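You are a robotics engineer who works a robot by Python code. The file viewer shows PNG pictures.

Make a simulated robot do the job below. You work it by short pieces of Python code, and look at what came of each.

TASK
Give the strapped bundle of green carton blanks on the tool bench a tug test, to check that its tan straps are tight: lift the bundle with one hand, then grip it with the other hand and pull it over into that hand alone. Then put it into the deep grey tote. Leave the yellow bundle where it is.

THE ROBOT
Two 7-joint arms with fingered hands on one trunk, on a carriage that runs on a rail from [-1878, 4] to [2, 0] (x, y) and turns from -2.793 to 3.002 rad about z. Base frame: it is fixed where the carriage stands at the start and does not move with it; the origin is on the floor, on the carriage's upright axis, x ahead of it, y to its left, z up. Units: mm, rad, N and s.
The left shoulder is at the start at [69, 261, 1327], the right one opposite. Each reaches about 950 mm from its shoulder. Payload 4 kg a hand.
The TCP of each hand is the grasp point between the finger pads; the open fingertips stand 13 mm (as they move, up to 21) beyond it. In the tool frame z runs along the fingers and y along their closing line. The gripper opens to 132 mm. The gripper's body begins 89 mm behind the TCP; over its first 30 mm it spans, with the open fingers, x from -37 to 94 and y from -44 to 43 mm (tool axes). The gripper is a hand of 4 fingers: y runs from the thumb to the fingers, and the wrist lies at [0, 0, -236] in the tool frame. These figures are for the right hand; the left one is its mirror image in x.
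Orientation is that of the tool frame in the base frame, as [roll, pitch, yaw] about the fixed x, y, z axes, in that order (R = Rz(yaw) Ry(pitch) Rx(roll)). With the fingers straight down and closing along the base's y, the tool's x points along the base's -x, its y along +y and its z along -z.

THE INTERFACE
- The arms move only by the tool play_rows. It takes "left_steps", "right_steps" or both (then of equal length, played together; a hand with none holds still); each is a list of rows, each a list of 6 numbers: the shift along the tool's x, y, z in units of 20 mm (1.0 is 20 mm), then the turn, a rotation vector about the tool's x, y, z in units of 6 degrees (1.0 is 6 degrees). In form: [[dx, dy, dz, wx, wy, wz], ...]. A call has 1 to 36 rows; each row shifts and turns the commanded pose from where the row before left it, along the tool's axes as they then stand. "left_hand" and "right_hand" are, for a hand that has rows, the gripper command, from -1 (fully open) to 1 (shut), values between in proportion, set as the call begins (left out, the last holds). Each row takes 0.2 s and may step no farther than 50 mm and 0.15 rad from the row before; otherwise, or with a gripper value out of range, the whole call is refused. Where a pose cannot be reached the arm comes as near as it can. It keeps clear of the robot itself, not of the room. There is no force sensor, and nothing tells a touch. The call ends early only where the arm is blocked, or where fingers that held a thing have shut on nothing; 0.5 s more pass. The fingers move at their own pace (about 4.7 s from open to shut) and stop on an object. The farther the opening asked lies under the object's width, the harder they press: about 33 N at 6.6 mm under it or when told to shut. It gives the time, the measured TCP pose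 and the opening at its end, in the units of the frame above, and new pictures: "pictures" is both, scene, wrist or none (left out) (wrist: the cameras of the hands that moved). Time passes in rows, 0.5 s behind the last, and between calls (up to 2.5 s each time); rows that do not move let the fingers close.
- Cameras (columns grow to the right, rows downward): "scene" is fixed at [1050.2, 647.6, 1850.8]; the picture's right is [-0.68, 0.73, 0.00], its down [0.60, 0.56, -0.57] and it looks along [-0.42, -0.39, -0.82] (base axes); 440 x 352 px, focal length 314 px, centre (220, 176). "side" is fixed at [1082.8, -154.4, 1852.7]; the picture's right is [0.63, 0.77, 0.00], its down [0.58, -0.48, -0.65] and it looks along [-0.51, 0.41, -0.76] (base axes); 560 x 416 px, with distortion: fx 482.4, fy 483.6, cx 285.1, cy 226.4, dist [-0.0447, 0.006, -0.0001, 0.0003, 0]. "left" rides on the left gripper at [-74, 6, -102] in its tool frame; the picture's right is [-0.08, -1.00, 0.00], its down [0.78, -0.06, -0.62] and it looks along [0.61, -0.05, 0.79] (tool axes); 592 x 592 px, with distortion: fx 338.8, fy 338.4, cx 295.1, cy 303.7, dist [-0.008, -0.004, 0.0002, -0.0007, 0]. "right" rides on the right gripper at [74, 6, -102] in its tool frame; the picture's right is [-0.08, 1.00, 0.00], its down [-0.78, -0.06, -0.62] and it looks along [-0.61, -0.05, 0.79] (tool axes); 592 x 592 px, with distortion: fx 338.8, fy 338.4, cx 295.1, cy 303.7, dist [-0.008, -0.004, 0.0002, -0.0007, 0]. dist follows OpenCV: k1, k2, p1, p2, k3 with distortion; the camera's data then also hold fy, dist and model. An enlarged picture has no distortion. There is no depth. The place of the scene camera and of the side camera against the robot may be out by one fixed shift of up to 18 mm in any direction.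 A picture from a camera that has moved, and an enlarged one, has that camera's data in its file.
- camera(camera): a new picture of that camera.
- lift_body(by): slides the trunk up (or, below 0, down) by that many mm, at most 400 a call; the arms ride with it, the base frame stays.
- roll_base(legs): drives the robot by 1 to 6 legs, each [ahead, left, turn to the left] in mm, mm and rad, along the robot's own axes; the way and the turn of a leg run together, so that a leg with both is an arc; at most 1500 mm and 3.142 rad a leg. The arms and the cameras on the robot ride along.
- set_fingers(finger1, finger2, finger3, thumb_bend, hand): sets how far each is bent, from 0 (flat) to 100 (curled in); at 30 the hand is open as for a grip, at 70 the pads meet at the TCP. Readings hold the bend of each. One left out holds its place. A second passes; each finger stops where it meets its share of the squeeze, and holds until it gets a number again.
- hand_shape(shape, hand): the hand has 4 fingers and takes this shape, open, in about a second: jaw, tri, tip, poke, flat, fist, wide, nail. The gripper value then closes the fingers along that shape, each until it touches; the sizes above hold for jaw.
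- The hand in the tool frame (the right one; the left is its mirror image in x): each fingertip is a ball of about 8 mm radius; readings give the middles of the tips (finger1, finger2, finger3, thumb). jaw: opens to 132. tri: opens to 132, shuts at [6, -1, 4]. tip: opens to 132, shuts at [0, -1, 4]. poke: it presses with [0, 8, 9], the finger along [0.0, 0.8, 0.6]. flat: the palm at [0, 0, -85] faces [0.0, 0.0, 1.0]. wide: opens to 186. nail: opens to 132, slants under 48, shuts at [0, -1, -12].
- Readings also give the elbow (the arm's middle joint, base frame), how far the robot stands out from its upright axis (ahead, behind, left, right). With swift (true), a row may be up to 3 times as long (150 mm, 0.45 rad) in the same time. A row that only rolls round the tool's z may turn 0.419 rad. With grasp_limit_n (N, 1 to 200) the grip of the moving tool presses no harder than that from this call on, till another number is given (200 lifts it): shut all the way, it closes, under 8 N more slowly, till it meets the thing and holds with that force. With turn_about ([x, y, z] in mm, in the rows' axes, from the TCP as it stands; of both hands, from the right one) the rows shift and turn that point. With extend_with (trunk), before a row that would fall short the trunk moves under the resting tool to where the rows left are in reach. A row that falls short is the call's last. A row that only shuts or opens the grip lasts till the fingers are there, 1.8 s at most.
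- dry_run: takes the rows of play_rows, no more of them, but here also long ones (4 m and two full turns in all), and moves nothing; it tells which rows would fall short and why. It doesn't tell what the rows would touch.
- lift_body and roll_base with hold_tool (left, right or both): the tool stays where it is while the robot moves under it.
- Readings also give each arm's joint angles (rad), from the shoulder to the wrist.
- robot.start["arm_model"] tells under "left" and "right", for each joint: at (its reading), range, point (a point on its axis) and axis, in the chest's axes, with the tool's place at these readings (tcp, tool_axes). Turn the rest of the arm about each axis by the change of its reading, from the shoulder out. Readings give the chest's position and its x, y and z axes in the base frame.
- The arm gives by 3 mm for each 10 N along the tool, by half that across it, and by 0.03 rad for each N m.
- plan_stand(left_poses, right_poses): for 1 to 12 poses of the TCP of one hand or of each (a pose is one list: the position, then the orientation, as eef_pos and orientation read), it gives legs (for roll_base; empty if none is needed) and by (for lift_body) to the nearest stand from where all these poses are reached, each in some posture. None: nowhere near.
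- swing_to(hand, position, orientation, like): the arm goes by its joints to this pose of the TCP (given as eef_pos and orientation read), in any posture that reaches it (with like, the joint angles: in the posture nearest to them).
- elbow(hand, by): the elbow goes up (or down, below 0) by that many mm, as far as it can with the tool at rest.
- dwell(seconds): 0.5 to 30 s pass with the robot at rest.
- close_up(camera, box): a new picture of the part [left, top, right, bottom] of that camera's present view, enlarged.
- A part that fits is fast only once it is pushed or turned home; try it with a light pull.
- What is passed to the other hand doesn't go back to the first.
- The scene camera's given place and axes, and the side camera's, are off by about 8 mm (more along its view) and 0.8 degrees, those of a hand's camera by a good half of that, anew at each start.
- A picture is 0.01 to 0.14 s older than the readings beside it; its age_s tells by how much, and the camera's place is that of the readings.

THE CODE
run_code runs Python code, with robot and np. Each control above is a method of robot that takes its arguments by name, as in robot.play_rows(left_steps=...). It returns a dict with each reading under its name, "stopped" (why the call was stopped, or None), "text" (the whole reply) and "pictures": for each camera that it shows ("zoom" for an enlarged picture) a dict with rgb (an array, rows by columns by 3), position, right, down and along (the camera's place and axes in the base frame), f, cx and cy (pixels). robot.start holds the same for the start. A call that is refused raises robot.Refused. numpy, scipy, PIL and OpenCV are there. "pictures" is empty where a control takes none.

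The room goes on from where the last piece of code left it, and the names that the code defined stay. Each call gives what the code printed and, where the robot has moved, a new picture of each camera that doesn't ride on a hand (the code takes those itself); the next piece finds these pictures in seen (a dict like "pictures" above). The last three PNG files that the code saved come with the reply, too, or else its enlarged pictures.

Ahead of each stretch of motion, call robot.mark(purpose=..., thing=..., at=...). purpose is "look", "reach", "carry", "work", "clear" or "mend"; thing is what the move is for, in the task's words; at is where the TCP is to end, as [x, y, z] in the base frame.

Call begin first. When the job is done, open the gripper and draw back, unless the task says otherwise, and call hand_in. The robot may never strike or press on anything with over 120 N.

Request:
begin()

```text
The code runs in /workdir/runs/start0.
time: 0.0
left_eef_pos: [423.4, 365.6, 1362.0]
left_orientation: [3.141, 0.0, -3.141]
left_grip_width: 131.7
left_shape: jaw
left_bend: [30.0, 30.0, 30.0, 30.0]
left_fingertips: [[-23.7, 73.9, 4.0], [0.0, 73.8, 5.0], [23.4, 73.5, 4.5], [0.0, -75.3, 4.5]]
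left_joint angles: [-0.201, 2.238, 0.482, 1.768, -0.887, 1.628, -1.121]
left_elbow: [146.5, 546.0, 1559.3]
right_eef_pos: [539.4, -146.8, 1297.3]
right_orientation: [3.141, 0.001, 3.14]
right_grip_width: 131.5
right_shape: jaw
right_bend: [30.0, 30.0, 30.0, 30.0]
right_fingertips: [[23.2, 74.3, 5.0], [-0.1, 74.0, 4.5], [-22.9, 74.0, 5.1], [-0.4, -74.8, 3.1]]
right_joint angles: [1.751, 0.541, -1.196, 1.855, 1.869, -1.965, -0.166]
right_elbow: [396.5, -430.0, 1396.8]
trunk travel left (down, up): [-804.0, 136.0]
robot x, y, heading: [-1.9, 1.1, 0.004]
stands out: [581.0, 2088.0, 628.0, 502.0]
chest position: [-2.0, 1.3, 1326.9]
chest axes: [[1.0, 0.0, 0.0], [0.0, 1.0, 0.0], [0.0, 0.0, 1.0]]
at 0 s; pictures: scene, side
```

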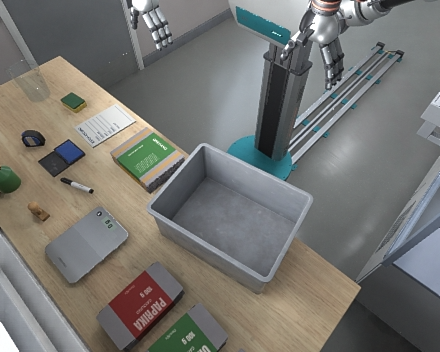

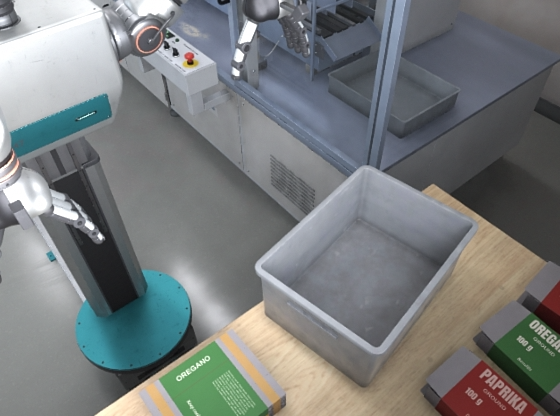

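```python
from PIL import Image
import json
s=robot.start
print(s.keys())
print(s['arm_model'])
for k,v in s['pictures'].items():
    print(k,{a:b for a,b in v.items() if a!='rgb'})
def save(p,name):
    Image.fromarray(np.asarray(p['rgb']).astype(np.uint8)).save(name)
r=robot.close_up(camera='scene',box=[95,105,215,201]); z1=r['pictures']['zoom']; save(z1,'a.png'); print({a:b for a,b in z1.items() if a!='rgb'}, z1['rgb'].shape)
r=robot.close_up(camera='side',box=[125,296,295,416]); z2=r['pictures']['zoom']; save(z2,'b.png'); print({a:b for a,b in z2.items() if a!='rgb'}, z2['rgb'].shape)
r=robot.camera(camera='right'); cr=r['pictures']['right']; save(cr,'c.png'); print({a:b for a,b in cr.items() if a!='rgb'})
```

```text
dict_keys(['stopped', 'text', 'time', 'left_eef_pos', 'left_orientation', 'left_grip_width', 'left_shape', 'left_bend', 'left_fingertips', 'left_joint angles', 'left_elbow', 'right_eef_pos', 'right_orientation', 'right_grip_width', 'right_shape', 'right_bend', 'right_fingertips', 'right_joint angles', 'right_elbow', 'trunk travel left (down, up)', 'robot x, y, heading', 'stands out', 'chest position', 'chest axes', 'pictures', 'arm_model'])
{'left': {'at': [-0.20019, 2.23786, 0.48136, 1.76767, -0.8875, 1.62892, -1.1205], 'range': [[-1.15192, 2.96706], [-0.40143, 2.56563], [-2.56563, 2.56563], [0.03491, 2.51327], [-2.86234, 2.86234], [-2.00713, 2.00713], [-3.00197, 3.00197]], 'point': [[70.0, 187.9, 0.0], [70.0, 261.0, 0.0], [83.8, 348.8, 67.8], [145.3, 544.8, 231.6], [249.9, 521.2, 257.4], [423.6, 365.3, 270.6], [423.6, 365.2, 215.6]], 'axis': [[0.0, -1.0, 0.0], [0.98, 0.0, -0.1989], [-0.123, -0.7857, -0.6063], [0.3153, 0.5484, -0.7745], [-0.8988, 0.4346, -0.0582], [0.4353, 0.9003, -0.0006], [0.0002, 0.0006, 1.0]], 'slides': [False, False, False, False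, False, False, False], 'tcp': [423.6, 365.1, 34.2], 'tool_axes': [[-1.0, 0.0002, 0.0002], [0.0002, 1.0, -0.0006], [-0.0002, -0.0006, -1.0]]}, 'right': {'at': [1.74987, 0.54053, -1.19555, 1.85494, 1.8696, -1.96594, -0.16546], 'range': [[-1.15192, 2.96706], [-0.40143, 2.56563], [-2.56563, 2.56563], [0.03491, 2.51327], [-2.86234, 2.86234], [-2.00713, 2.00713], [-3.00197, 3.00197]], 'point': [[70.0, -188.0, 0.0], [70.0, -261.1, 0.0], [164.3, -318.6, 17.1], [397.1, -427.8, 70.9], [442.2, -340.0, 120.1], [540.4, -146.3, 206.7], [540.4, -146.3, 151.7]], 'axis': [[0.0, -1.0, 0.0], [0.1781, 0.0, -0.984], [0.8438, -0.5145, 0.1527], [-0.3513, -0.3143, 0.8819], [0.153, 0.91, 0.3853], [0.9862, -0.1658, 0.0], [0.0001, 0.0003, -1.0]], 'slides': [False, False, False, False, False, False, False], 'tcp': [540.5, -146.2, -29.7], 'tool_axes': [[-1.0, 0.0011, -0.0001], [0.0011, 1.0, 0.0003], [0.0001, 0.0003, -1.0]]}}
scene {'position': array([1050.2,  647.6, 1850.8]), 'right': array([-0.6809,  0.7324,  0.    ]), 'down': array([ 0.6027,  0.5603, -0.5681]), 'along': array([-0.4161, -0.3868, -0.8229]), 'f': 313.9, 'cx': 220.0, 'cy': 176.0, 'age_s': 0.097}
right {'position': array([ 465.7, -139.4, 1398.4]), 'right': array([7.930e-02, 9.968e-01, 2.000e-04]), 'down': array([ 0.7846, -0.0626,  0.6168]), 'along': array([ 0.6148, -0.0488, -0.7872]), 'f': 338.8, 'cx': 295.1, 'cy': 303.7, 'fy': 338.4, 'dist': array([-0.008 , -0.004 ,  0.0002, -0.0007,  0.    ]), 'model': 'radial', 'age_s': 0.102}
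left {'position': array([ 497. ,  371.7, 1462.9]), 'right': array([ 7.670e-02, -9.971e-01,  9.000e-04]), 'down': array([-0.7854, -0.0599,  0.6162]), 'along': array([-0.6143, -0.0479, -0.7876]), 'f': 338.8, 'cx': 295.1, 'cy': 303.7, 'fy': 338.4, 'dist': array([-0.008 , -0.004 ,  0.0002, -0.0007,  0.    ]), 'model': 'radial', 'age_s': 0.09}
side {'position': array([1082.8, -154.4, 1852.7]), 'right': array([0.6341, 0.7733, 0.    ]), 'down': array([ 0.5847, -0.4795, -0.6544]), 'along': array([-0.506 ,  0.4149, -0.7562]), 'f': 482.4, 'cx': 285.1, 'cy': 226.4, 'fy': 483.6, 'dist': array([-0.0447,  0.006 , -0.0001,  0.0003,  0.    ]), 'model': 'radial', 'age_s': 0.115}
{'position': array([1050.2,  647.6, 1850.8]), 'right': array([-0.6809,  0.7324,  0.    ]), 'down': array([ 0.6027,  0.5603, -0.5681]), 'along': array([-0.4161, -0.3868, -0.8229]), 'f': 1150.8, 'cx': 458.3, 'cy': 260.3, 'age_s': 0.097} (352, 440, 3)
{'position': array([1082.8, -154.4, 1852.7]), 'right': array([0.6341, 0.7733, 0.    ]), 'down': array([ 0.5847, -0.4795, -0.6544]), 'along': array([-0.506 ,  0.4149, -0.7562]), 'f': 1569.9, 'cx': 527.4, 'cy': -217.9, 'age_s': 0.115} (414, 560, 3)
{'position': array([ 465.7, -139.4, 1398.4]), 'right': array([7.930e-02, 9.968e-01, 2.000e-04]), 'down': array([ 0.7846, -0.0626,  0.6168]), 'along': array([ 0.6148, -0.0488, -0.7872]), 'f': 338.8, 'cx': 295.1, 'cy': 303.7, 'fy': 338.4, 'dist': array([-0.008 , -0.004 ,  0.0002, -0.0007,  0.    ]), 'model': 'radial', 'age_s': 0.102}
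at 0 s; pictures: a.png, b.png, c.png
```

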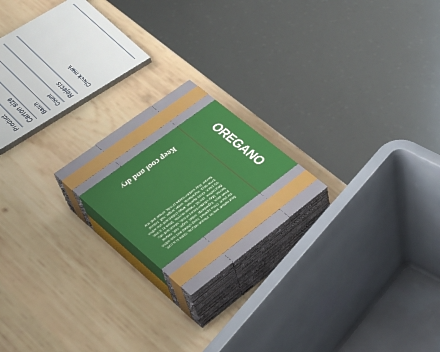

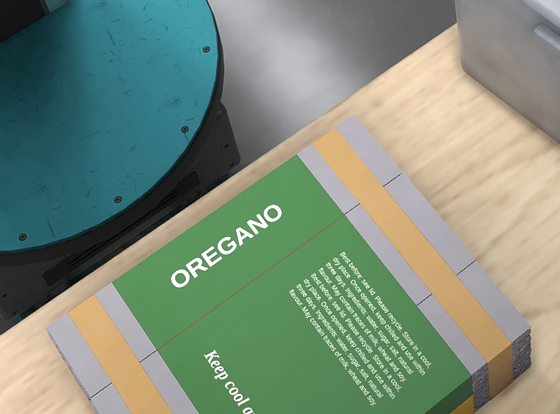

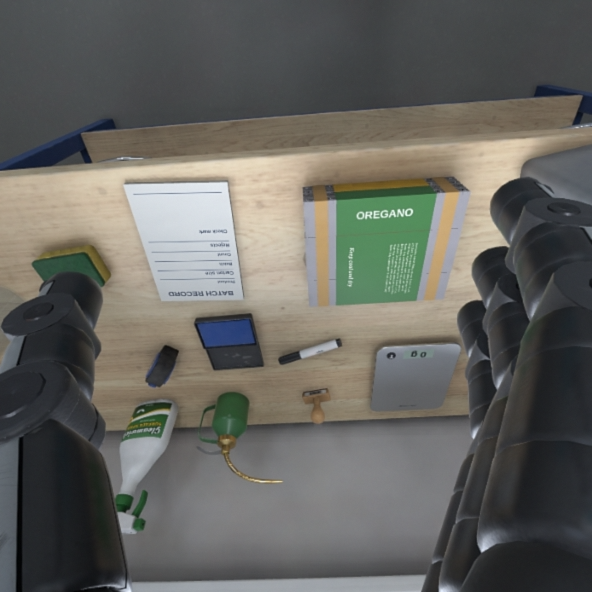

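```python
r=robot.close_up(camera='right',box=[290,160,490,320]); zr=r['pictures']['zoom']; save(zr,'a.png'); print({a:b for a,b in zr.items() if a!='rgb'}, zr['rgb'].shape)
r=robot.close_up(camera='scene',box=[105,140,180,200]); z3=r['pictures']['zoom']; save(z3,'b.png'); print({a:b for a,b in z3.items() if a!='rgb'}, z3['rgb'].shape)
r=robot.camera(camera='left'); cl=r['pictures']['left']; save(cl,'c.png')
```

```text
{'position': array([ 465.7, -139.4, 1398.4]), 'right': array([7.930e-02, 9.968e-01, 2.000e-04]), 'down': array([ 0.7846, -0.0626,  0.6168]), 'along': array([ 0.6148, -0.0488, -0.7872]), 'f': 995.9, 'cx': 15.0, 'cy': 484.7, 'age_s': 0.102} (592, 592, 3)
{'position': array([1050.2,  647.6, 1850.8]), 'right': array([-0.6809,  0.7324,  0.    ]), 'down': array([ 0.6027,  0.5603, -0.5681]), 'along': array([-0.4161, -0.3868, -0.8229]), 'f': 1841.3, 'cx': 674.7, 'cy': 211.2, 'age_s': 0.097} (352, 440, 3)
at 0 s; pictures: a.png, b.png, c.png
```

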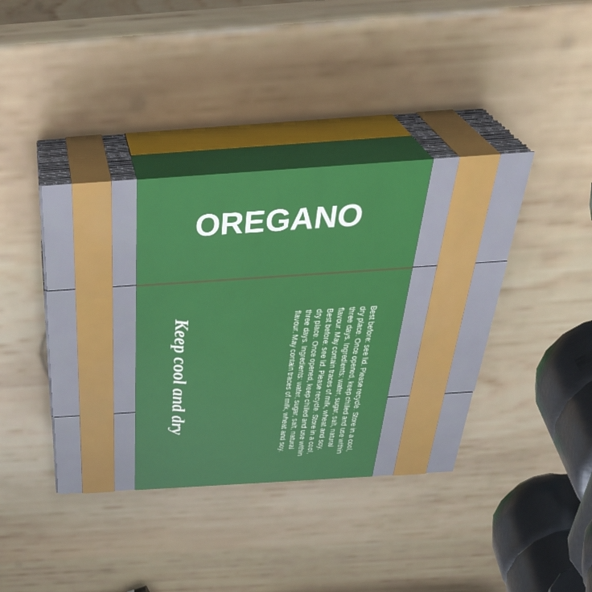

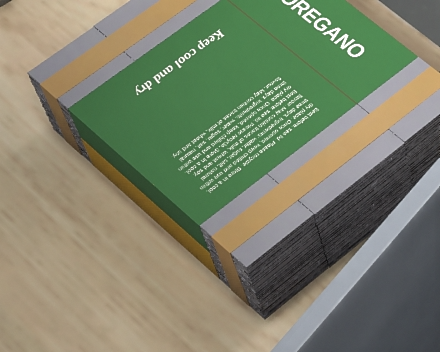

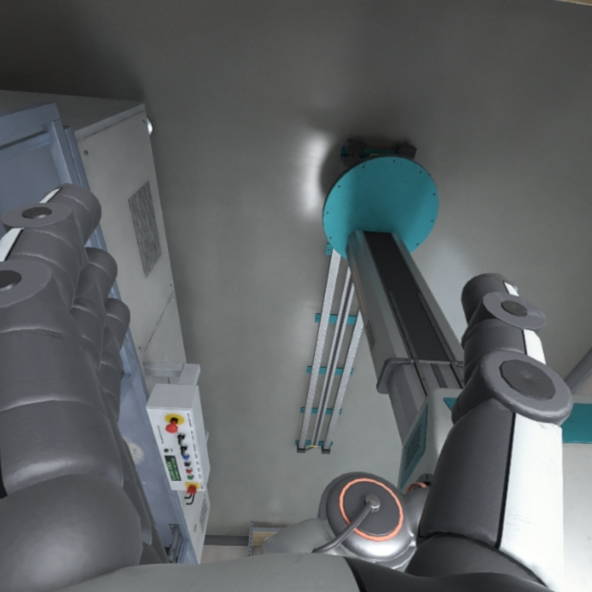

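```python
r=robot.close_up(camera='scene',box=[80,230,260,352]); save(r['pictures']['zoom'],'a.png')
r=robot.close_up(camera='side',box=[400,240,560,416]); save(r['pictures']['zoom'],'b.png')
r=robot.close_up(camera='right',box=[295,170,365,215]); save(r['pictures']['zoom'],'c.png')
```

```text
at 0 s; pictures: a.png, b.png, c.png
```

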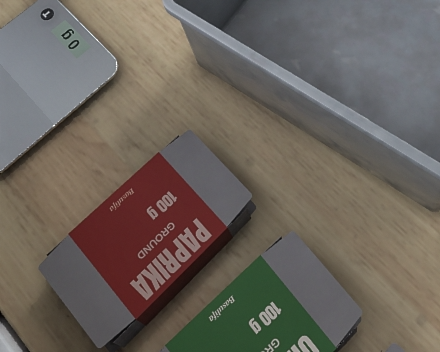

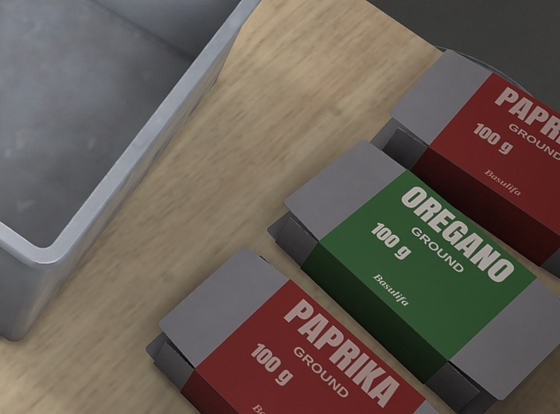

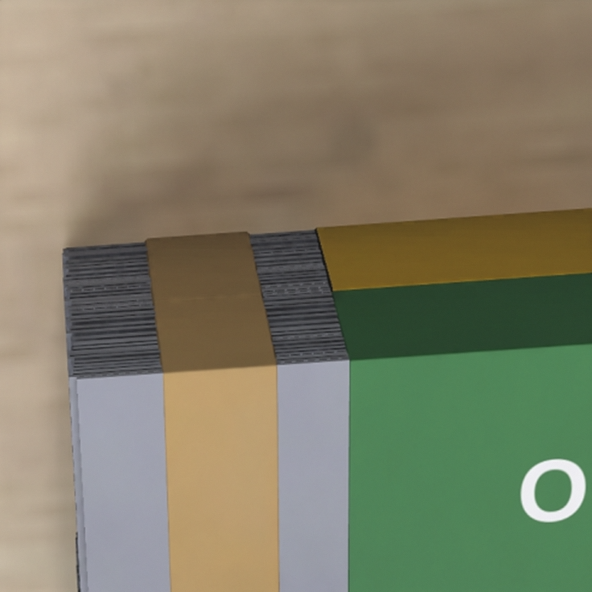

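```python
import cv2
from scipy.spatial.transform import Rotation as Rot
def ray(p,u,v):
    if 'dist' in p:
        K=np.array([[p['f'],0,p['cx']],[0,p['fy'],p['cy']],[0,0,1]])
        x,y=cv2.undistortPoints(np.array([[[u,v]]],float),K,np.array(p['dist'])).ravel()
    else:
        x=(u-p['cx'])/p['f']; y=(v-p['cy'])/p.get('fy',p['f'])
    d=p['along']+x*p['right']+y*p['down']
    return np.array(p['position']),d/np.linalg.norm(d)
def tri(*obs):
    A=np.zeros((3,3));b=np.zeros(3);R=[]
    for p,u,v in obs:
        o,d=ray(p,u,v);M=np.eye(3)-np.outer(d,d);A+=M;b+=M@o;R.append((o,M))
    X=np.linalg.solve(A,b)
    return X.round(1),[round(float(np.linalg.norm(M@(X-o))),1) for o,M in R]
def onz(p,u,v,z):
    o,d=ray(p,u,v);return (o+d*(z-o[2])/d[2]).round(1)
def proj(p,X):
    d=np.array(X,float)-p['position']; c=np.array([d@p['right'],d@p['down'],d@p['along']])
    if 'dist' in p:
        K=np.array([[p['f'],0,p['cx']],[0,p['fy'],p['cy']],[0,0,1]])
        return cv2.projectPoints(c[None],np.zeros(3),np.zeros(3),K,np.array(p['dist']))[0].ravel()
    return np.array([p['cx']+p['f']*c[0]/c[2],p['cy']+p['f']*c[1]/c[2]])
print('A',tri((zr,41,185),(z1,191,81),(z2,47,317)))
print('B',tri((zr,534,152),(z1,327,186),(z2,353,116)))
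print('C',tri((zr,453,471),(z1,195,297),(z2,530,327)))
print('D',tri((zr,57,492),(z1,55,174)))
print('Cb',tri((z1,203,327),(z2,531,366)))
sc=s['pictures']['scene']; sd=s['pictures']['side']
r=robot.close_up(camera='scene',box=[135,130,335,300]); z4=r['pictures']['zoom']; save(z4,'a.png')
r=robot.close_up(camera='side',box=[230,155,510,395]); z5=r['pictures']['zoom']; save(z5,'b.png')
r=robot.close_up(camera='right',box=[415,165,485,215]); z6=r['pictures']['zoom']; save(z6,'c.png')
```

```text
A (array([ 629.1, -138.2,  964. ]), [6.8, 8.0, 2.8])
B (array([632.3,  74.2, 966.4]), [4.5, 7.4, 4.4])
C (array([805.6,  75. , 964.5]), [7.5, 11.8, 5.5])
D (array([ 801.7, -137.6,  967.4]), [8.3, 8.3])
Cb (array([801.3,  73.5, 898. ]), [7.0, 7.0])
at 0 s; pictures: a.png, b.png, c.png
```

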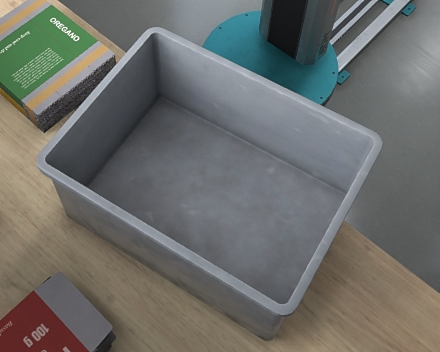

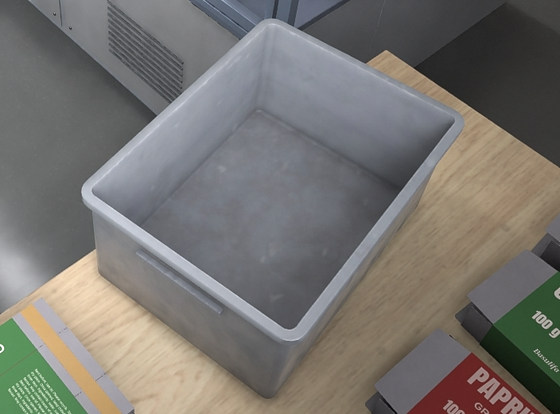

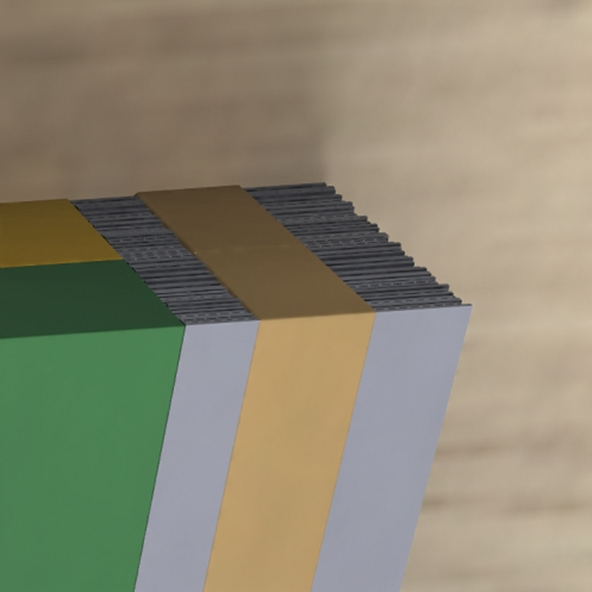

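```python
def Rm(o): return Rot.from_euler('xyz',o).as_matrix()
def tips(r,h):
    return np.array(r[h+'_eef_pos'])+np.array(r[h+'_fingertips'])@Rm(r[h+'_orientation']).T
def mark(p,pts,name,col=(255,0,0),scale=2):
    im=cv2.resize(np.ascontiguousarray(np.asarray(p['rgb']).astype(np.uint8)),None,fx=scale,fy=scale,interpolation=cv2.INTER_CUBIC)
    for X in pts:
        u,v=proj(p,X)*scale
        if abs(u)<1e4 and abs(v)<1e4: cv2.circle(im,(int(round(u)),int(round(v))),3,col,-1)
    Image.fromarray(im).save(name)
T=np.vstack([tips(s,'left'),tips(s,'right')])
z7=robot.close_up(camera='side',box=[0,150,130,270])['pictures']['zoom']; mark(z7,T,'a.png')
z8=robot.close_up(camera='side',box=[210,0,335,93])['pictures']['zoom']; mark(z8,T,'b.png')
z9=robot.close_up(camera='scene',box=[255,0,375,96])['pictures']['zoom']; mark(z9,T,'c.png')
print(T)
```

```text
[[ 447.05619734  439.51639055 1358.0437978 ]
 [ 423.35626042  439.40293735 1357.04373871]
 [ 399.9564425   439.08877303 1357.54356083]
 [ 423.44462522  290.30269339 1357.45537398]
 [ 516.32333579  -72.46020238 1292.32083752]
 [ 539.6223165   -72.79760627 1292.84395938]
 [ 562.42287675  -72.8335641  1292.26675978]
 [ 539.68401613 -221.59869684 1294.15607163]]
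at 0 s; pictures: a.png, b.png, c.png
```

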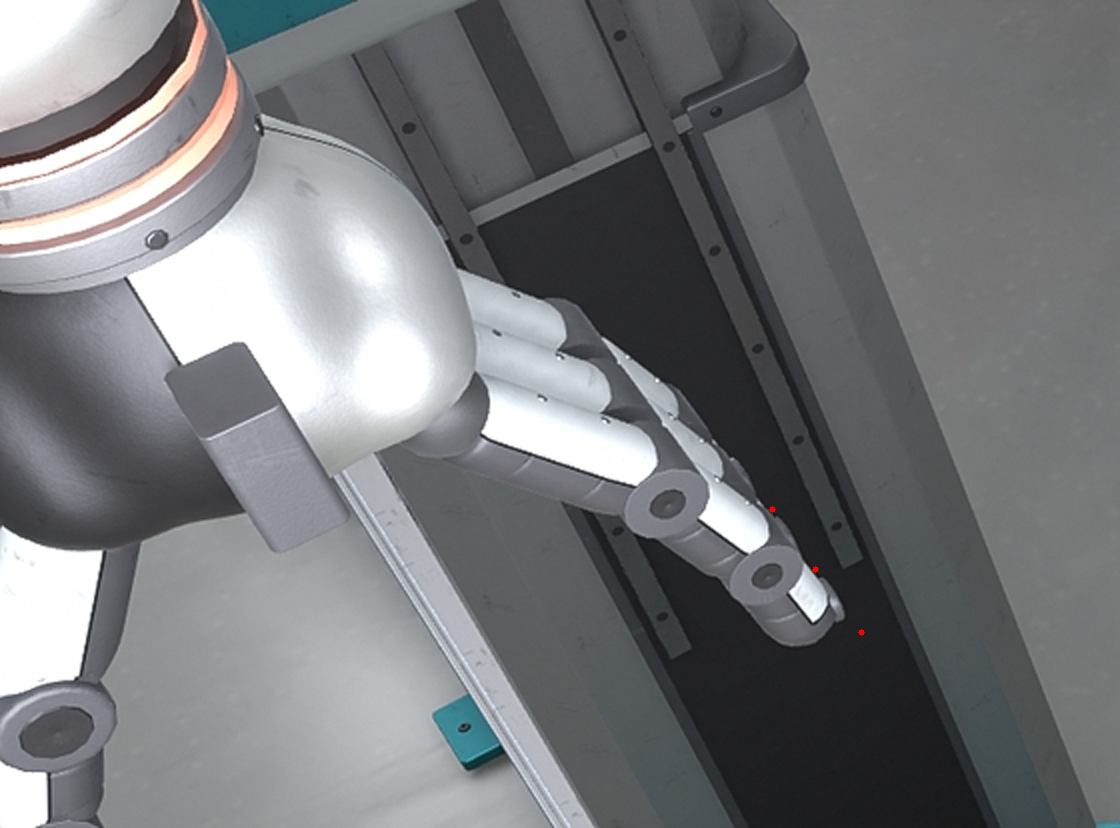

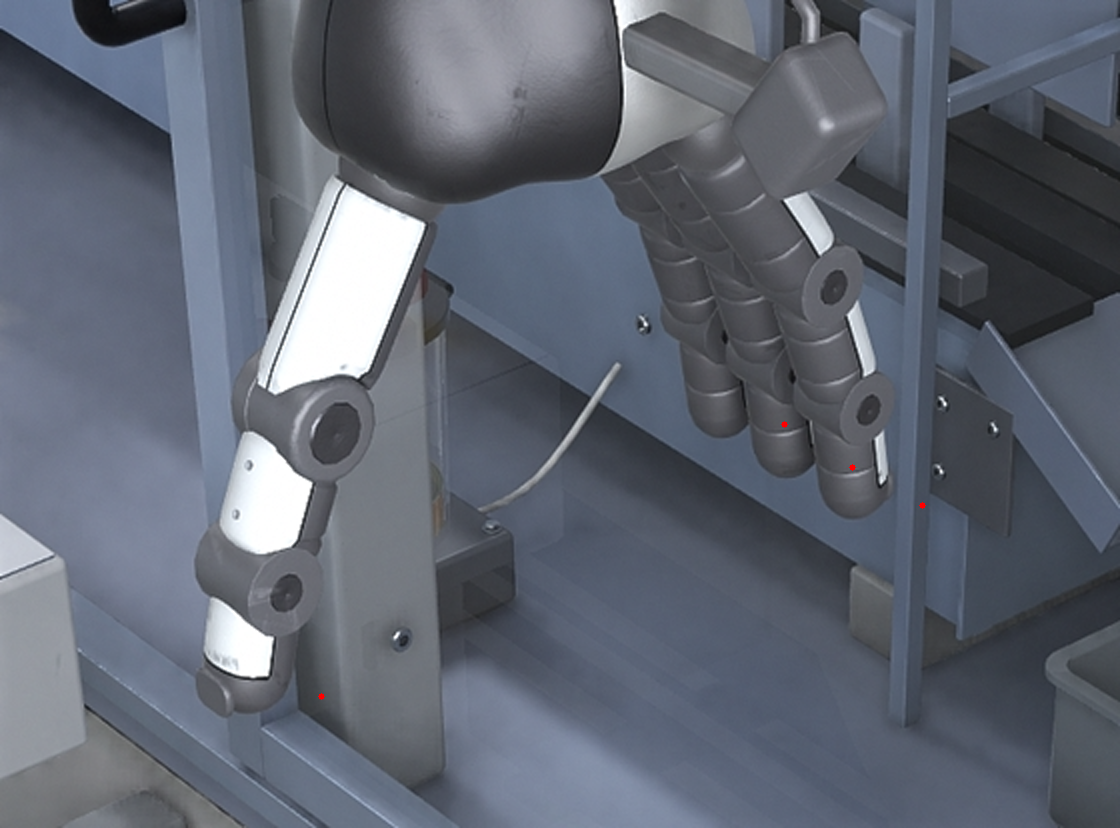

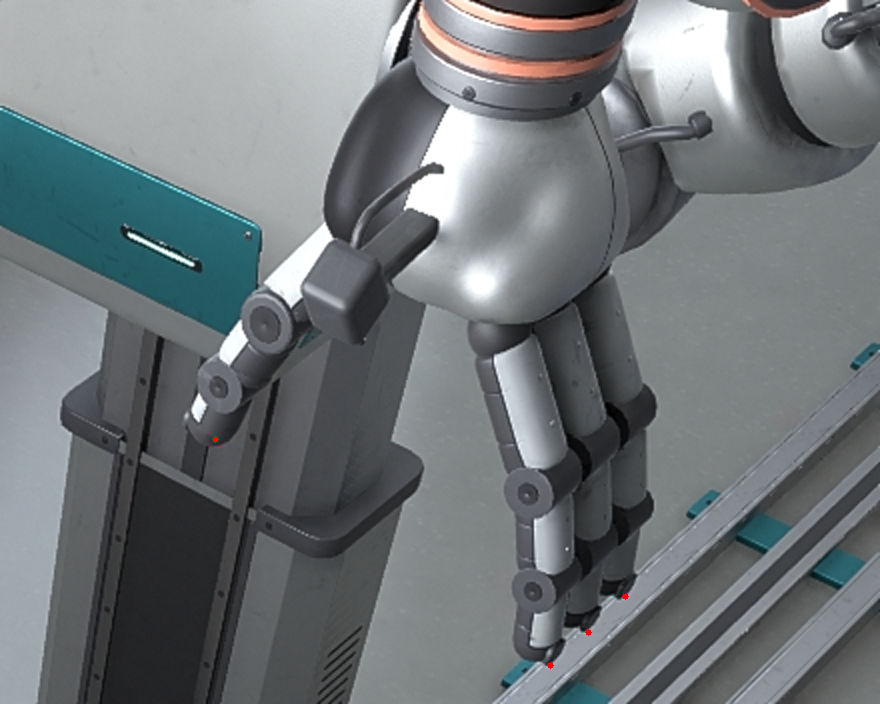

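```python
z10=robot.close_up(camera='scene',box=[115,0,190,60])['pictures']['zoom']; mark(z10,T,'a.png')
z11=robot.close_up(camera='scene',box=[104,124,194,196])['pictures']['zoom']; mark(z11,[],'b.png',scale=3)
mark(zr,[],'c.png',scale=2)
```

```text
at 0 s; pictures: a.png, b.png, c.png
```

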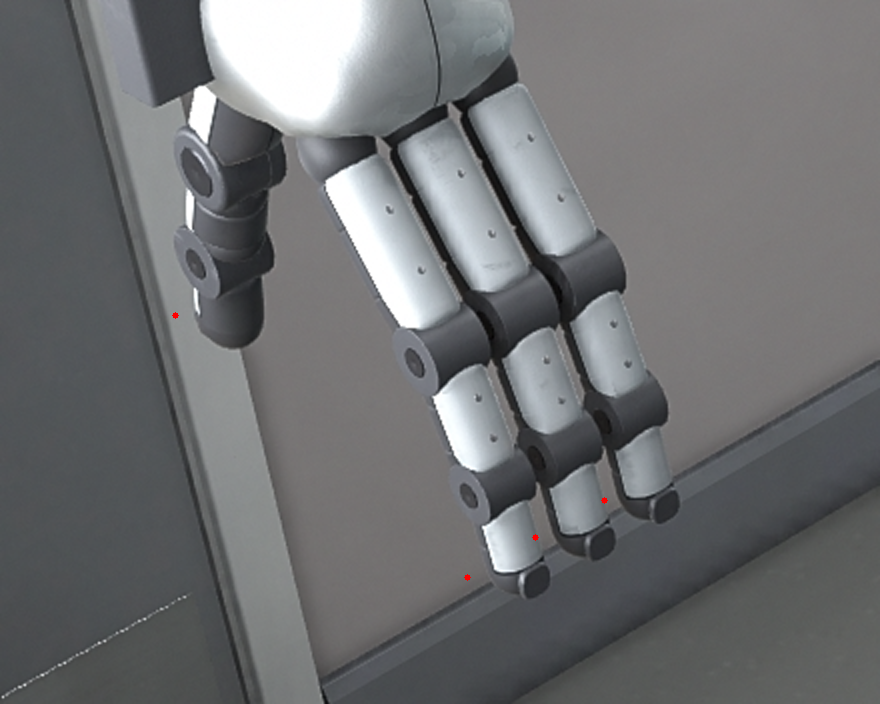

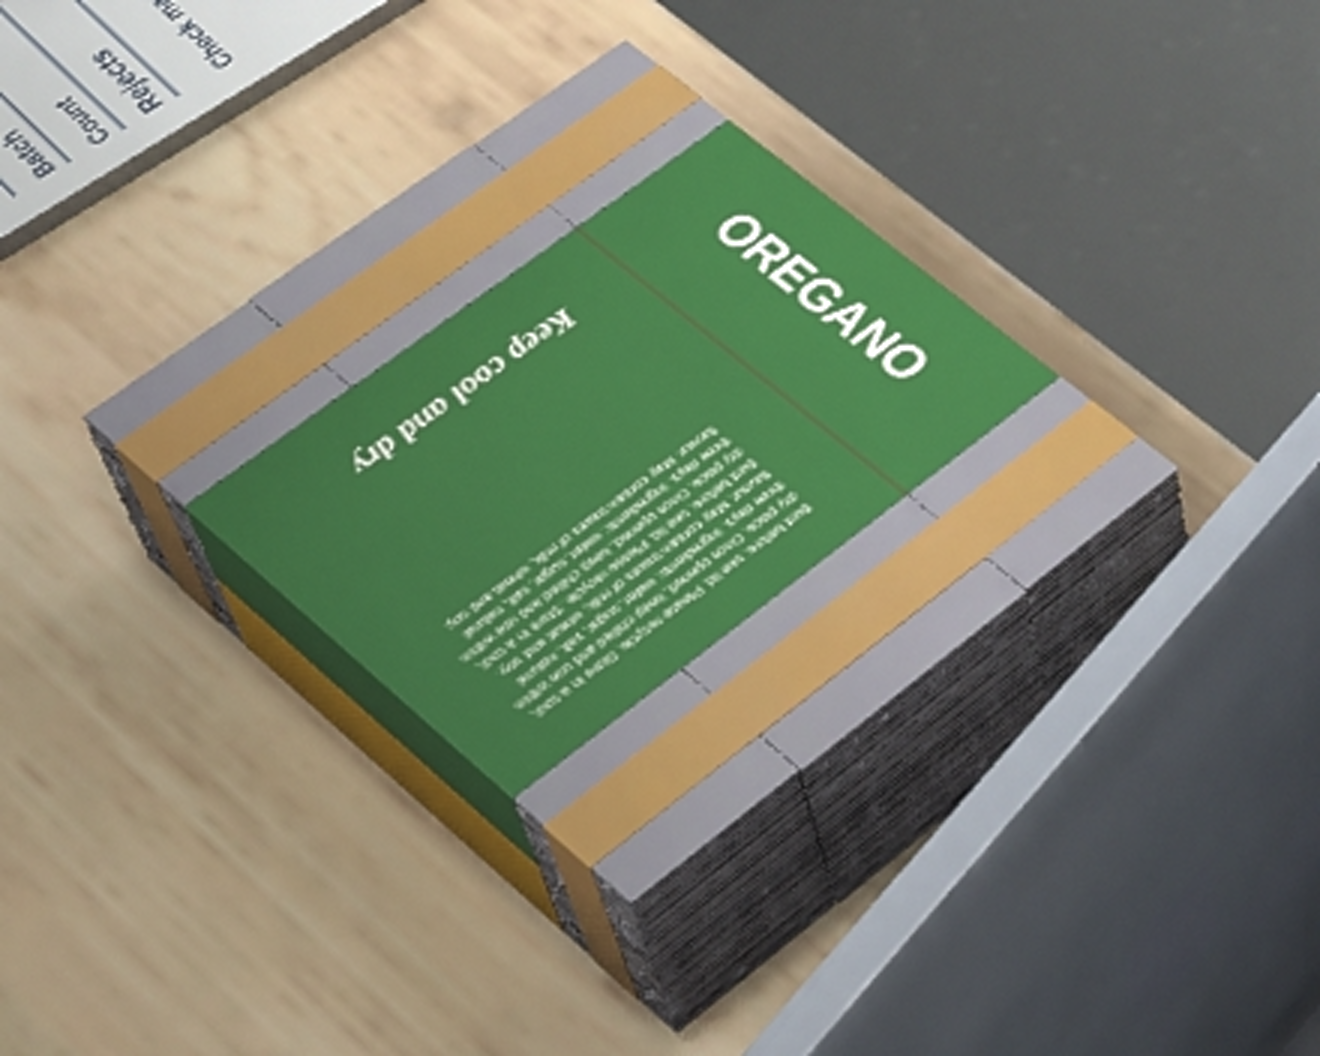

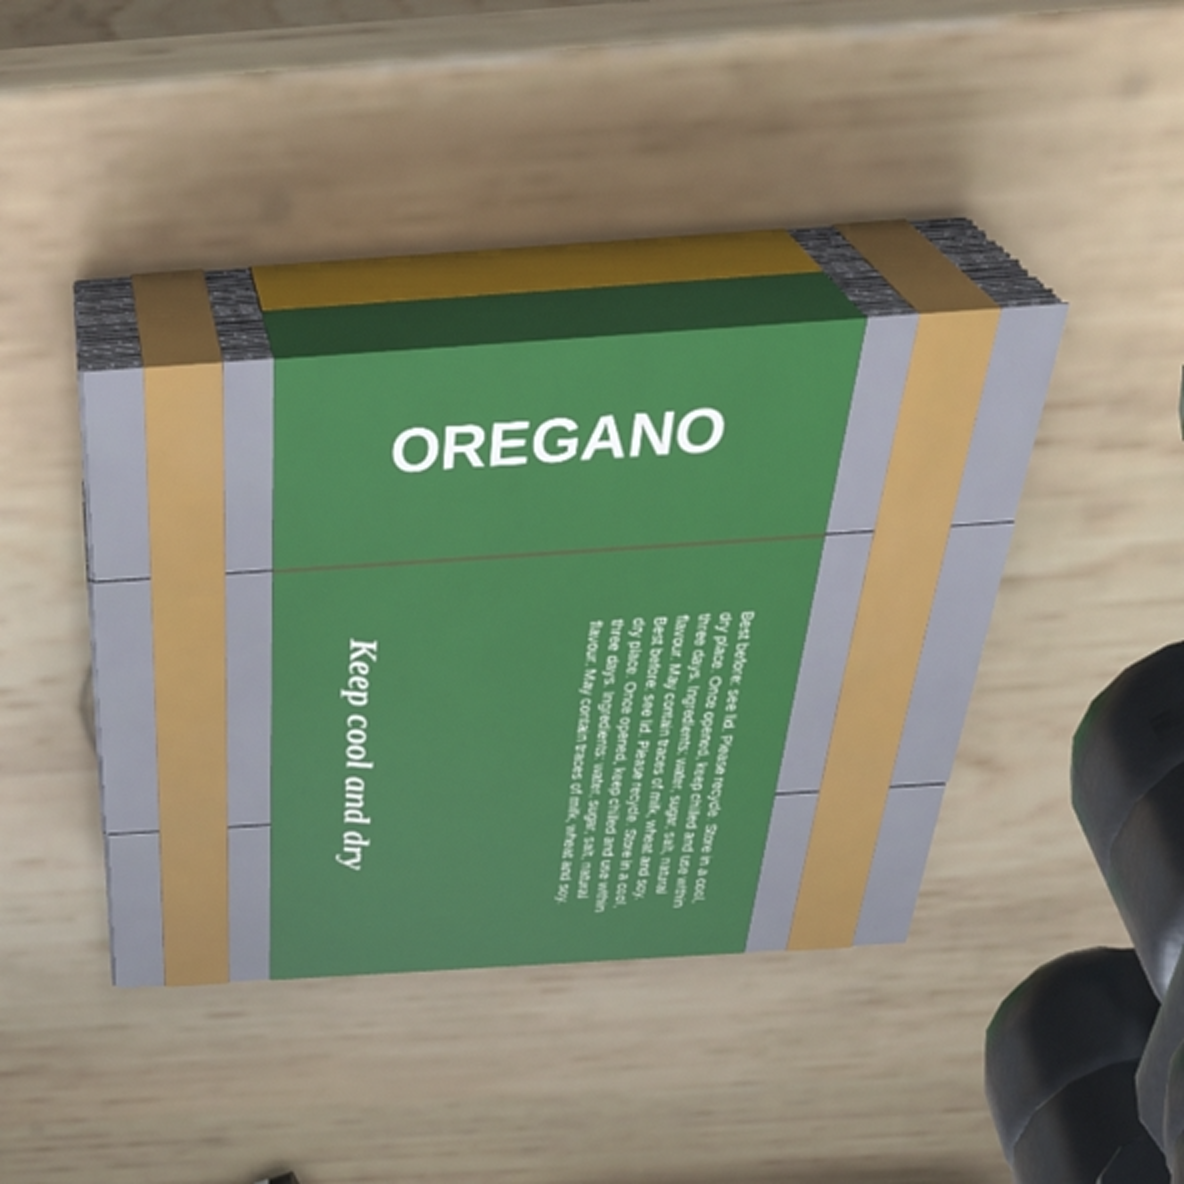

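```python
mark(z2,[],'a.png',scale=2); mark(z4,[],'b.png',scale=3); mark(z5,[],'c.png',scale=2)
```

```text
at 0 s; pictures: a.png, b.png, c.png
```

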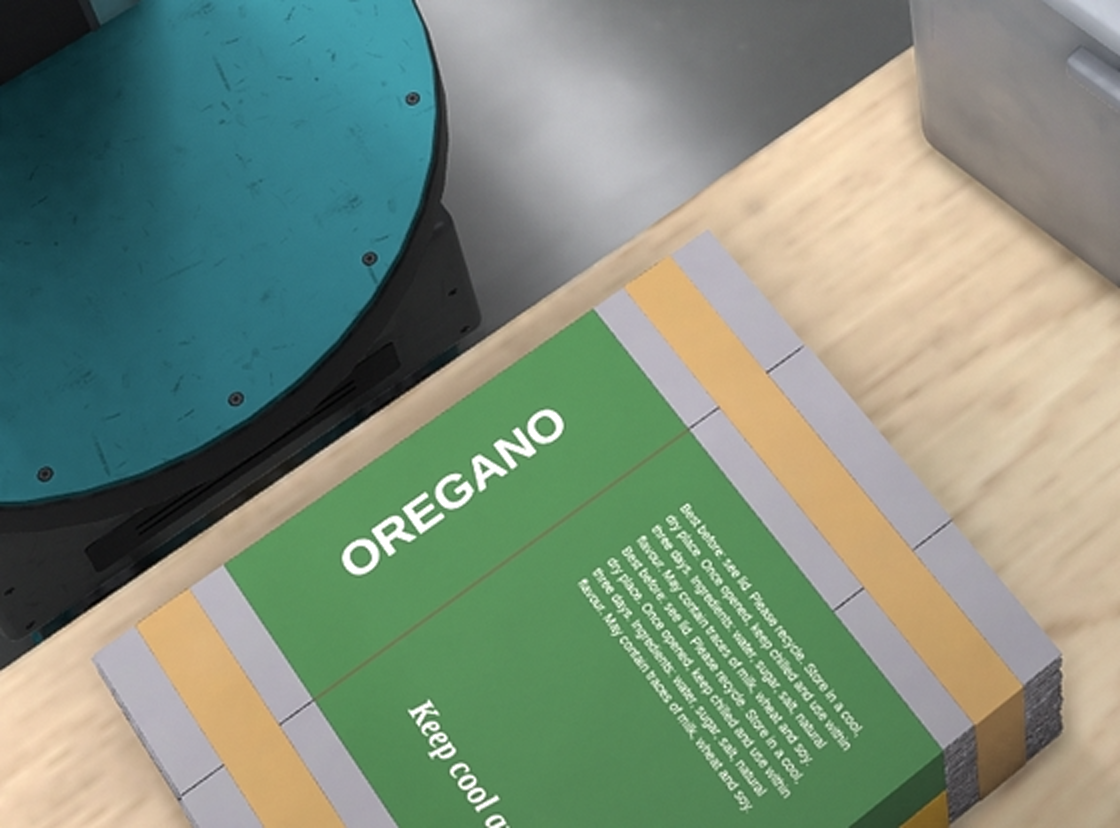

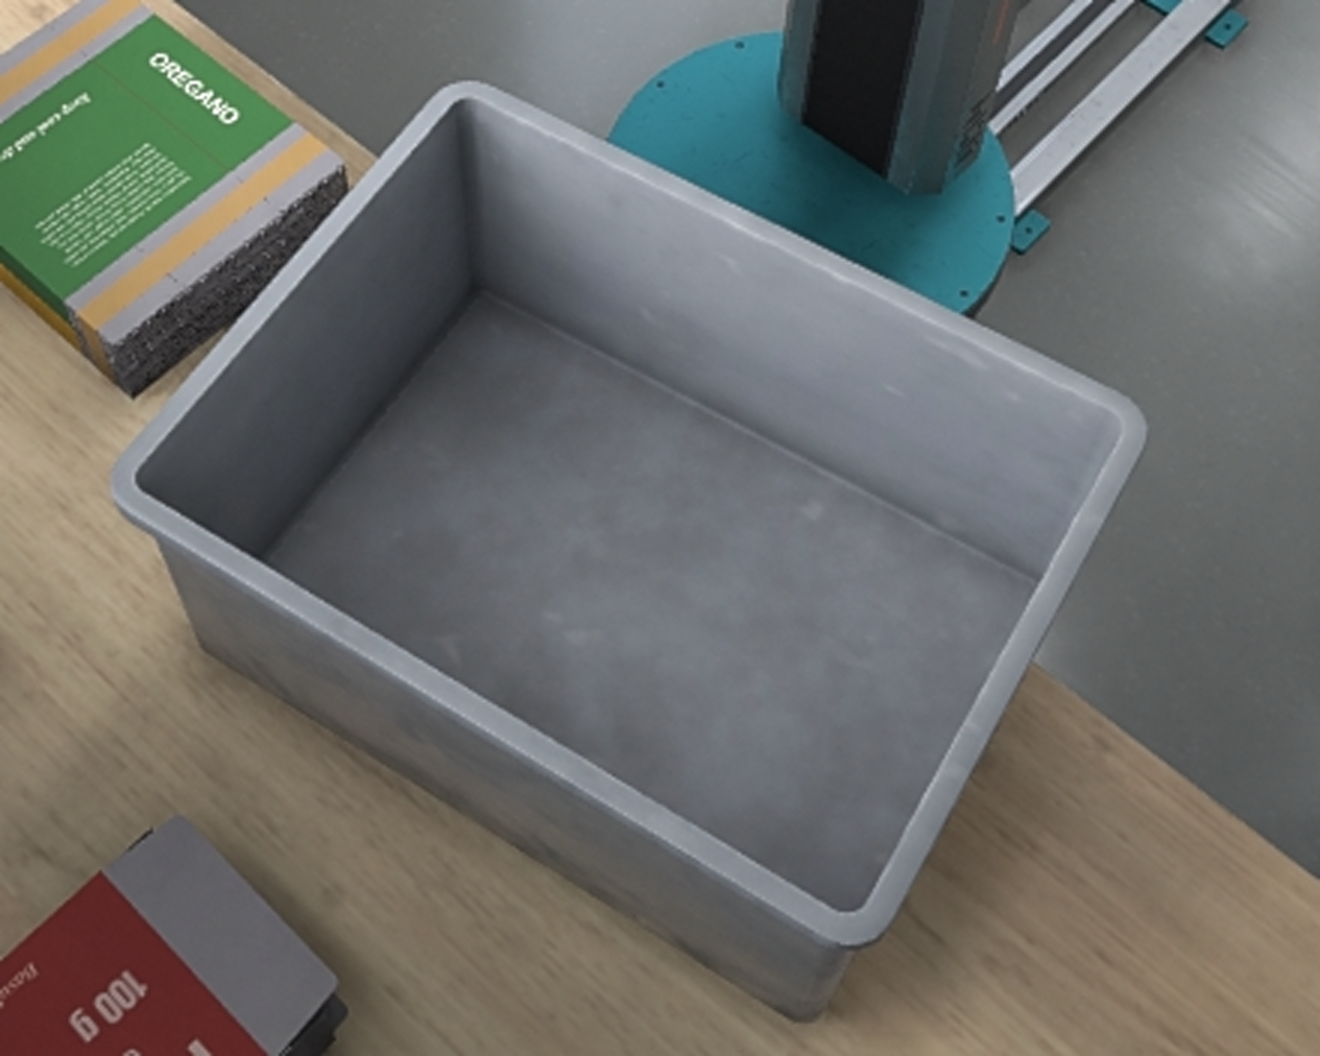

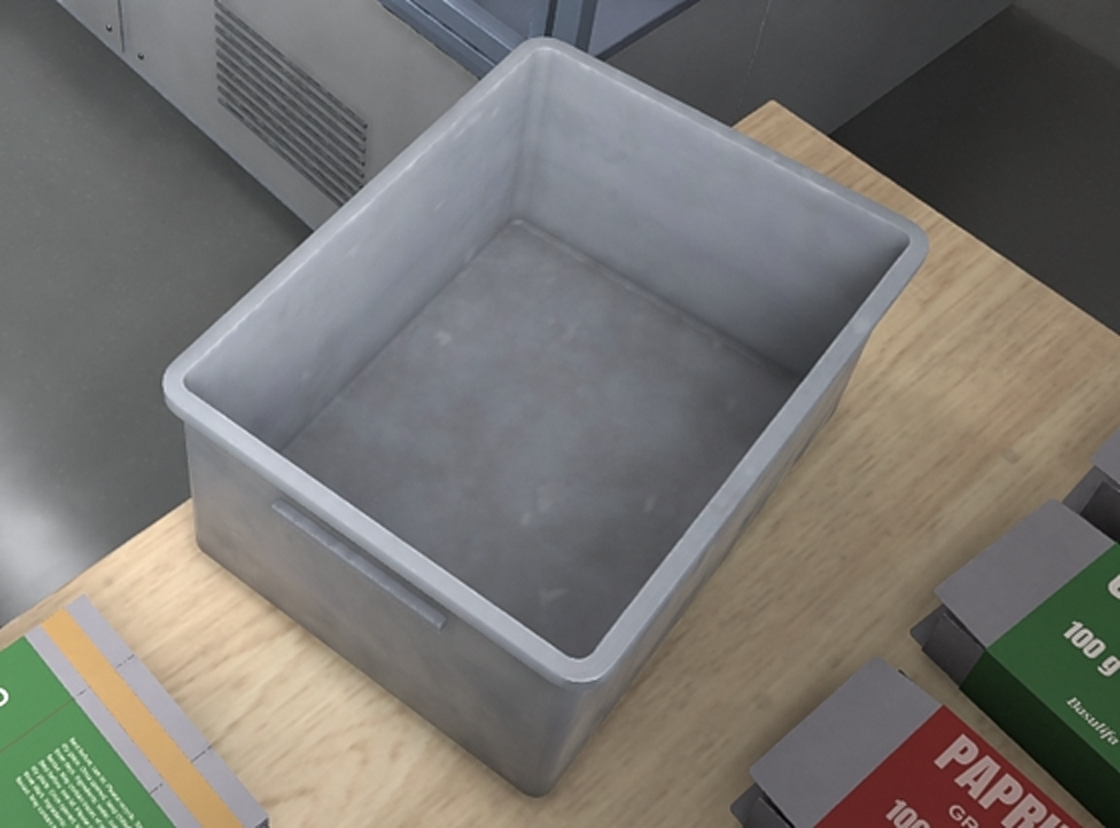

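```python
from scipy.optimize import least_squares
def corr(p,c,tool=None):
    q=dict(p)
    t=np.array(c[:3]);w=np.array(c[3:6])
    if tool is not None: t=tool@t; w=tool@w
    R=Rot.from_rotvec(w).as_matrix()
    q['position']=p['position']+t
    for k in('right','down','along'): q[k]=R@p[k]
    return q
RT0=Rm(s['right_orientation'])
def sp(m,name):
    cx,cy,yaw,Lx,Ly,zt,t,g0,g1=m
    a={'n':-Lx/2,'f':Lx/2}[name[0]]
    b={'m':-Ly/2,'p':Ly/2,'a':g0,'b':g1}[name[1]]
    z=zt-t*int(name[2])
    return np.array([cx+a*np.cos(yaw)-b*np.sin(yaw),cy+a*np.sin(yaw)+b*np.cos(yaw),z])
obs=[]
def add(cam,p,sc_,d,sig=1.0,tool=None):
    for k,uv in d.items(): obs.append((cam,p,k,np.array(uv,float)/sc_,sig,tool))
add('right',zr,2,dict(nm0=(82,371),np0=(1068,303),fp0=(905,941),fm0=(115,985),na0=(273,358),nb0=(867,317),fa0=(271,979),fb0=(745,951),na1=(263,311),nb1=(826,272),na2=(252,266),nb2=(790,229),nm2=(75,281),np2=(968,218)),tool=RT0)
add('scene',z11,3,dict(nm0=(627,41),np0=(1177,467),fp0=(634,901),fm0=(86,416),na0=(726,120),nb0=(1058,378),fa0=(188,506),fb0=(516,798),fa1=(220,582),fb1=(538,868),fa2=(247,646),fb2=(556,926),fp2=(680,1032)))
add('side',z2,2,dict(nm0=(93,657),np0=(708,231),fp0=(1061,654),na0=(224,566),nb0=(594,309),fb0=(943,749),fb1=(946,792),fp2=(1062,732)))
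add('side',z8,2,{0:(853,485),1:(783,445),2:(719,406),3:(245,672)},sig=2.5)
add('side',z7,2,{6:(797,608)},sig=2.5)
add('scene',z9,2,{3:(214,419),0:(537,640),1:(577,608),2:(614,574)},sig=2.5)
add('scene',z10,2,{7:(229,315),6:(517,567),5:(582,528),4:(645,493)},sig=2.5)
free=['t1','t2','t3','t4','s1','s2','bc']
add('scene',z4,3,dict(t1=(463,98),t2=(1119,420),t3=(853,912),t4=(136,479)),sig=2.5)
add('side',z5,2,dict(t1=(184,382),t2=(545,53),t3=(911,240),t4=(580,658)),sig=2.5)
add('scene',z4,3,dict(s1=(811,509),s2=(551,616)),sig=1.5)
add('side',z5,2,dict(s1=(441,339),s2=(526,519)),sig=1.5)
add('scene',sc,1,dict(bc=(361,287)),sig=1); add('side',z5,2,dict(bc=(772,99)),sig=1.5)
def unpack(x):
    return dict(scene=x[0:6],side=x[6:12],right=x[12:18]),x[18:21],x[21:30],{k:x[30+3*i:33+3*i] for i,k in enumerate(free)}
def res(x):
    C,sh,m,F=unpack(x);out=[]
    for cam,p,k,uv,sig,tool in obs:
        X=T[k] if isinstance(k,int) else (F[k] if k in F else sp(m,k))
        out+=list((proj(corr(p,C[cam],tool),X)-uv)/sig)
    for c in('scene','side'): out+=list((C[c][:3]-sh)/6)+list(C[c][3:]/0.01)
    out+=list(sh/9)+list(C['right'][:3]/3)+list(C['right'][3:]/0.006)
    return np.array(out)
x0=np.r_[np.zeros(21),717,-32,0,173,212,965,35,-65,65,[600,200,1050],[600,550,1050],[870,550,1050],[870,200,1050],[650,400,900],[750,300,900],[600,800,900]]
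sol=least_squares(res,x0,x_scale='jac');C,sh,m,F=unpack(sol.x)
np.set_printoptions(suppress=True,precision=3,linewidth=150)
cov=np.linalg.inv(sol.jac.T@sol.jac)
print(C,sh);print(m);print(np.sqrt(np.diag(cov))[21:30]);print(F);print(sol.fun.round(1))
```

```text
{'scene': array([26.897, 16.328, 16.476, -0.004, -0.004, -0.003]), 'side': array([17.26 ,  9.535, -7.519, -0.003,  0.01 , -0.001]), 'right': array([-5.88 ,  3.201,  6.027, -0.001, -0.005, -0.005])} [18.064 10.58   3.664]
[731.52  -29.385  -0.004 176.266 215.692 961.37   29.089 -64.902  64.624]
[1.245 1.12  0.002 0.581 0.716 1.792 0.288 0.317 0.317]
{'t1': array([ 630.774,  172.056, 1082.093]), 't2': array([ 564.753,  534.729, 1080.754]), 't3': array([ 829.34 ,  584.215, 1080.715]), 't4': array([ 895.168,  220.678, 1081.704]), 's1': array([610.952, 411.783, 905.086]), 's2': array([756.961, 350.182, 906.833]), 'bc': array([602.436, 793.62 , 903.518])}
[-0.2  0.1 -0.   0.2  0.1  0.4  0.5  0.3  0.8 -0.  -0.   0.1 -0.  -1.  -0.1 -0.2 -0.2 -0.2 -0.4 -0.3 -0.3  0.9 -1.3  0.4  0.7 -0.4  0.5 -0.5 -0.5
 -0.4  0.2  0.4 -1.3  0.5 -0.9 -0.   1.2  0.1  0.9 -0.2 -0.7  0.4 -0.7  0.4 -0.9 -1.6  0.6 -0.6  0.2 -0.5  2.9  1.5 -1.  -0.2 -0.3  0.  -0.1  0.2
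  0.1  0.4  0.2 -0.1 -0.2  0.8 -0.4  0.7 -0.1 -1.9  0.3 -0.2  0.1 -0.6  0.3  0.1 -0.4 -0.4  1.   0.7  0.   0.8  0.5  0.9  0.4 -0.5 -0.3 -0.5 -0.5
 -0.7 -0.1  0.3 -0.1  0.2 -0.2  0.2  0.4  0.1 -0.   0.  -0.2  0.4 -0.3  0.4 -0.2  0.2 -0.  -0.  -0.3 -0.4 -0.3 -0.4 -0.1 -0.1  0.2 -0.2  0.1 -0.1
  0.2  0.2  0.1  0.1  0.1 -0.2  0.1  0.2  1.5  1.   2.1 -0.4 -0.4 -0.3 -0.1 -0.2 -1.9 -0.3  1.  -0.1  2.   1.2  0.4 -2.   1.1  2.  -0.1 -0.8 -0.8]
at 0 s; pictures: none, as the robot has not moved
```

```python
SC=lambda p:corr(p,C['scene']); SD=lambda p:corr(p,C['side'])
crc=corr(cr,C['right'],RT0); zrc=corr(zr,C['right'],RT0)
print('bench edge',onz(zrc,5,49,903),onz(zrc,300,27,903),onz(zrc,590,4,903), onz(SD(z2),0,334,903),onz(SD(z2),456,23,903),onz(SC(z11),219,0,903),onz(SC(z11),418,153,903))
for nm,uv in dict(rec1=(124,184),rec2=(228,181),rec3=(243,299),pen1=(279,360),pen2=(341,343),scale1=(378,346),scale2=(459,345)).items(): print(nm,onz(crc,*uv,912))
RL=Rm(s['left_orientation']);PL=np.array(s['left_eef_pos'])
for nm,a,b in [('f tip',(853,485),(537,640)),('f pip',(833,287),(528,493)),('f dip',(869,408),(533,591)),('f base',(703,138),(498,333)),('t tip',(245,672),(214,419)),('t pip',(335,433),(264,322)),('t dip',(287,593),(219,386))]:
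    X,e=tri((SD(z8),a[0]/2,a[1]/2),(SC(z9),b[0]/2,b[1]/2)); print(nm,(RL.T@(X-PL)).round(1),e)
z12=robot.close_up(camera='right',box=[60,70,360,250])['pictures']['zoom']; mark(z12,[],'a.png',scale=1)
```

```text
bench edge [ 599.5 -149.8  903. ] [600.  -13.8 903. ] [600.  116.5 903. ] [ 597.8 -159.9  903. ] [599.8 191.2 903. ] [ 598.8 -193.9  903. ] [599.9  53.9 903. ]
rec1 [ 616.7 -389.   912. ]
rec2 [ 623.8 -241.5  912. ]
rec3 [ 832.8 -255.9  912. ]
pen1 [ 997.2 -208.4  912. ]
pen2 [957.1 -80.1 912. ]
scale1 [971.2  -5.8 912. ]
scale2 [980.9 156.8 912. ]
f tip [-23.9  73.7   4.7] [0.2, 0.2]
f pip [-33.   58.4 -50. ] [0.1, 0.1]
f dip [-32.5  70.1 -18.4] [0.2, 0.2]
f base [-24.1  29.8 -88. ] [0.6, 0.6]
t tip [ -0.1 -76.5   3.2] [0.0, 0.0]
t pip [-12.3 -57.4 -49.2] [0.1, 0.1]
t dip [-10.5 -71.  -17.8] [0.1, 0.1]
at 0 s; pictures: a.png
```

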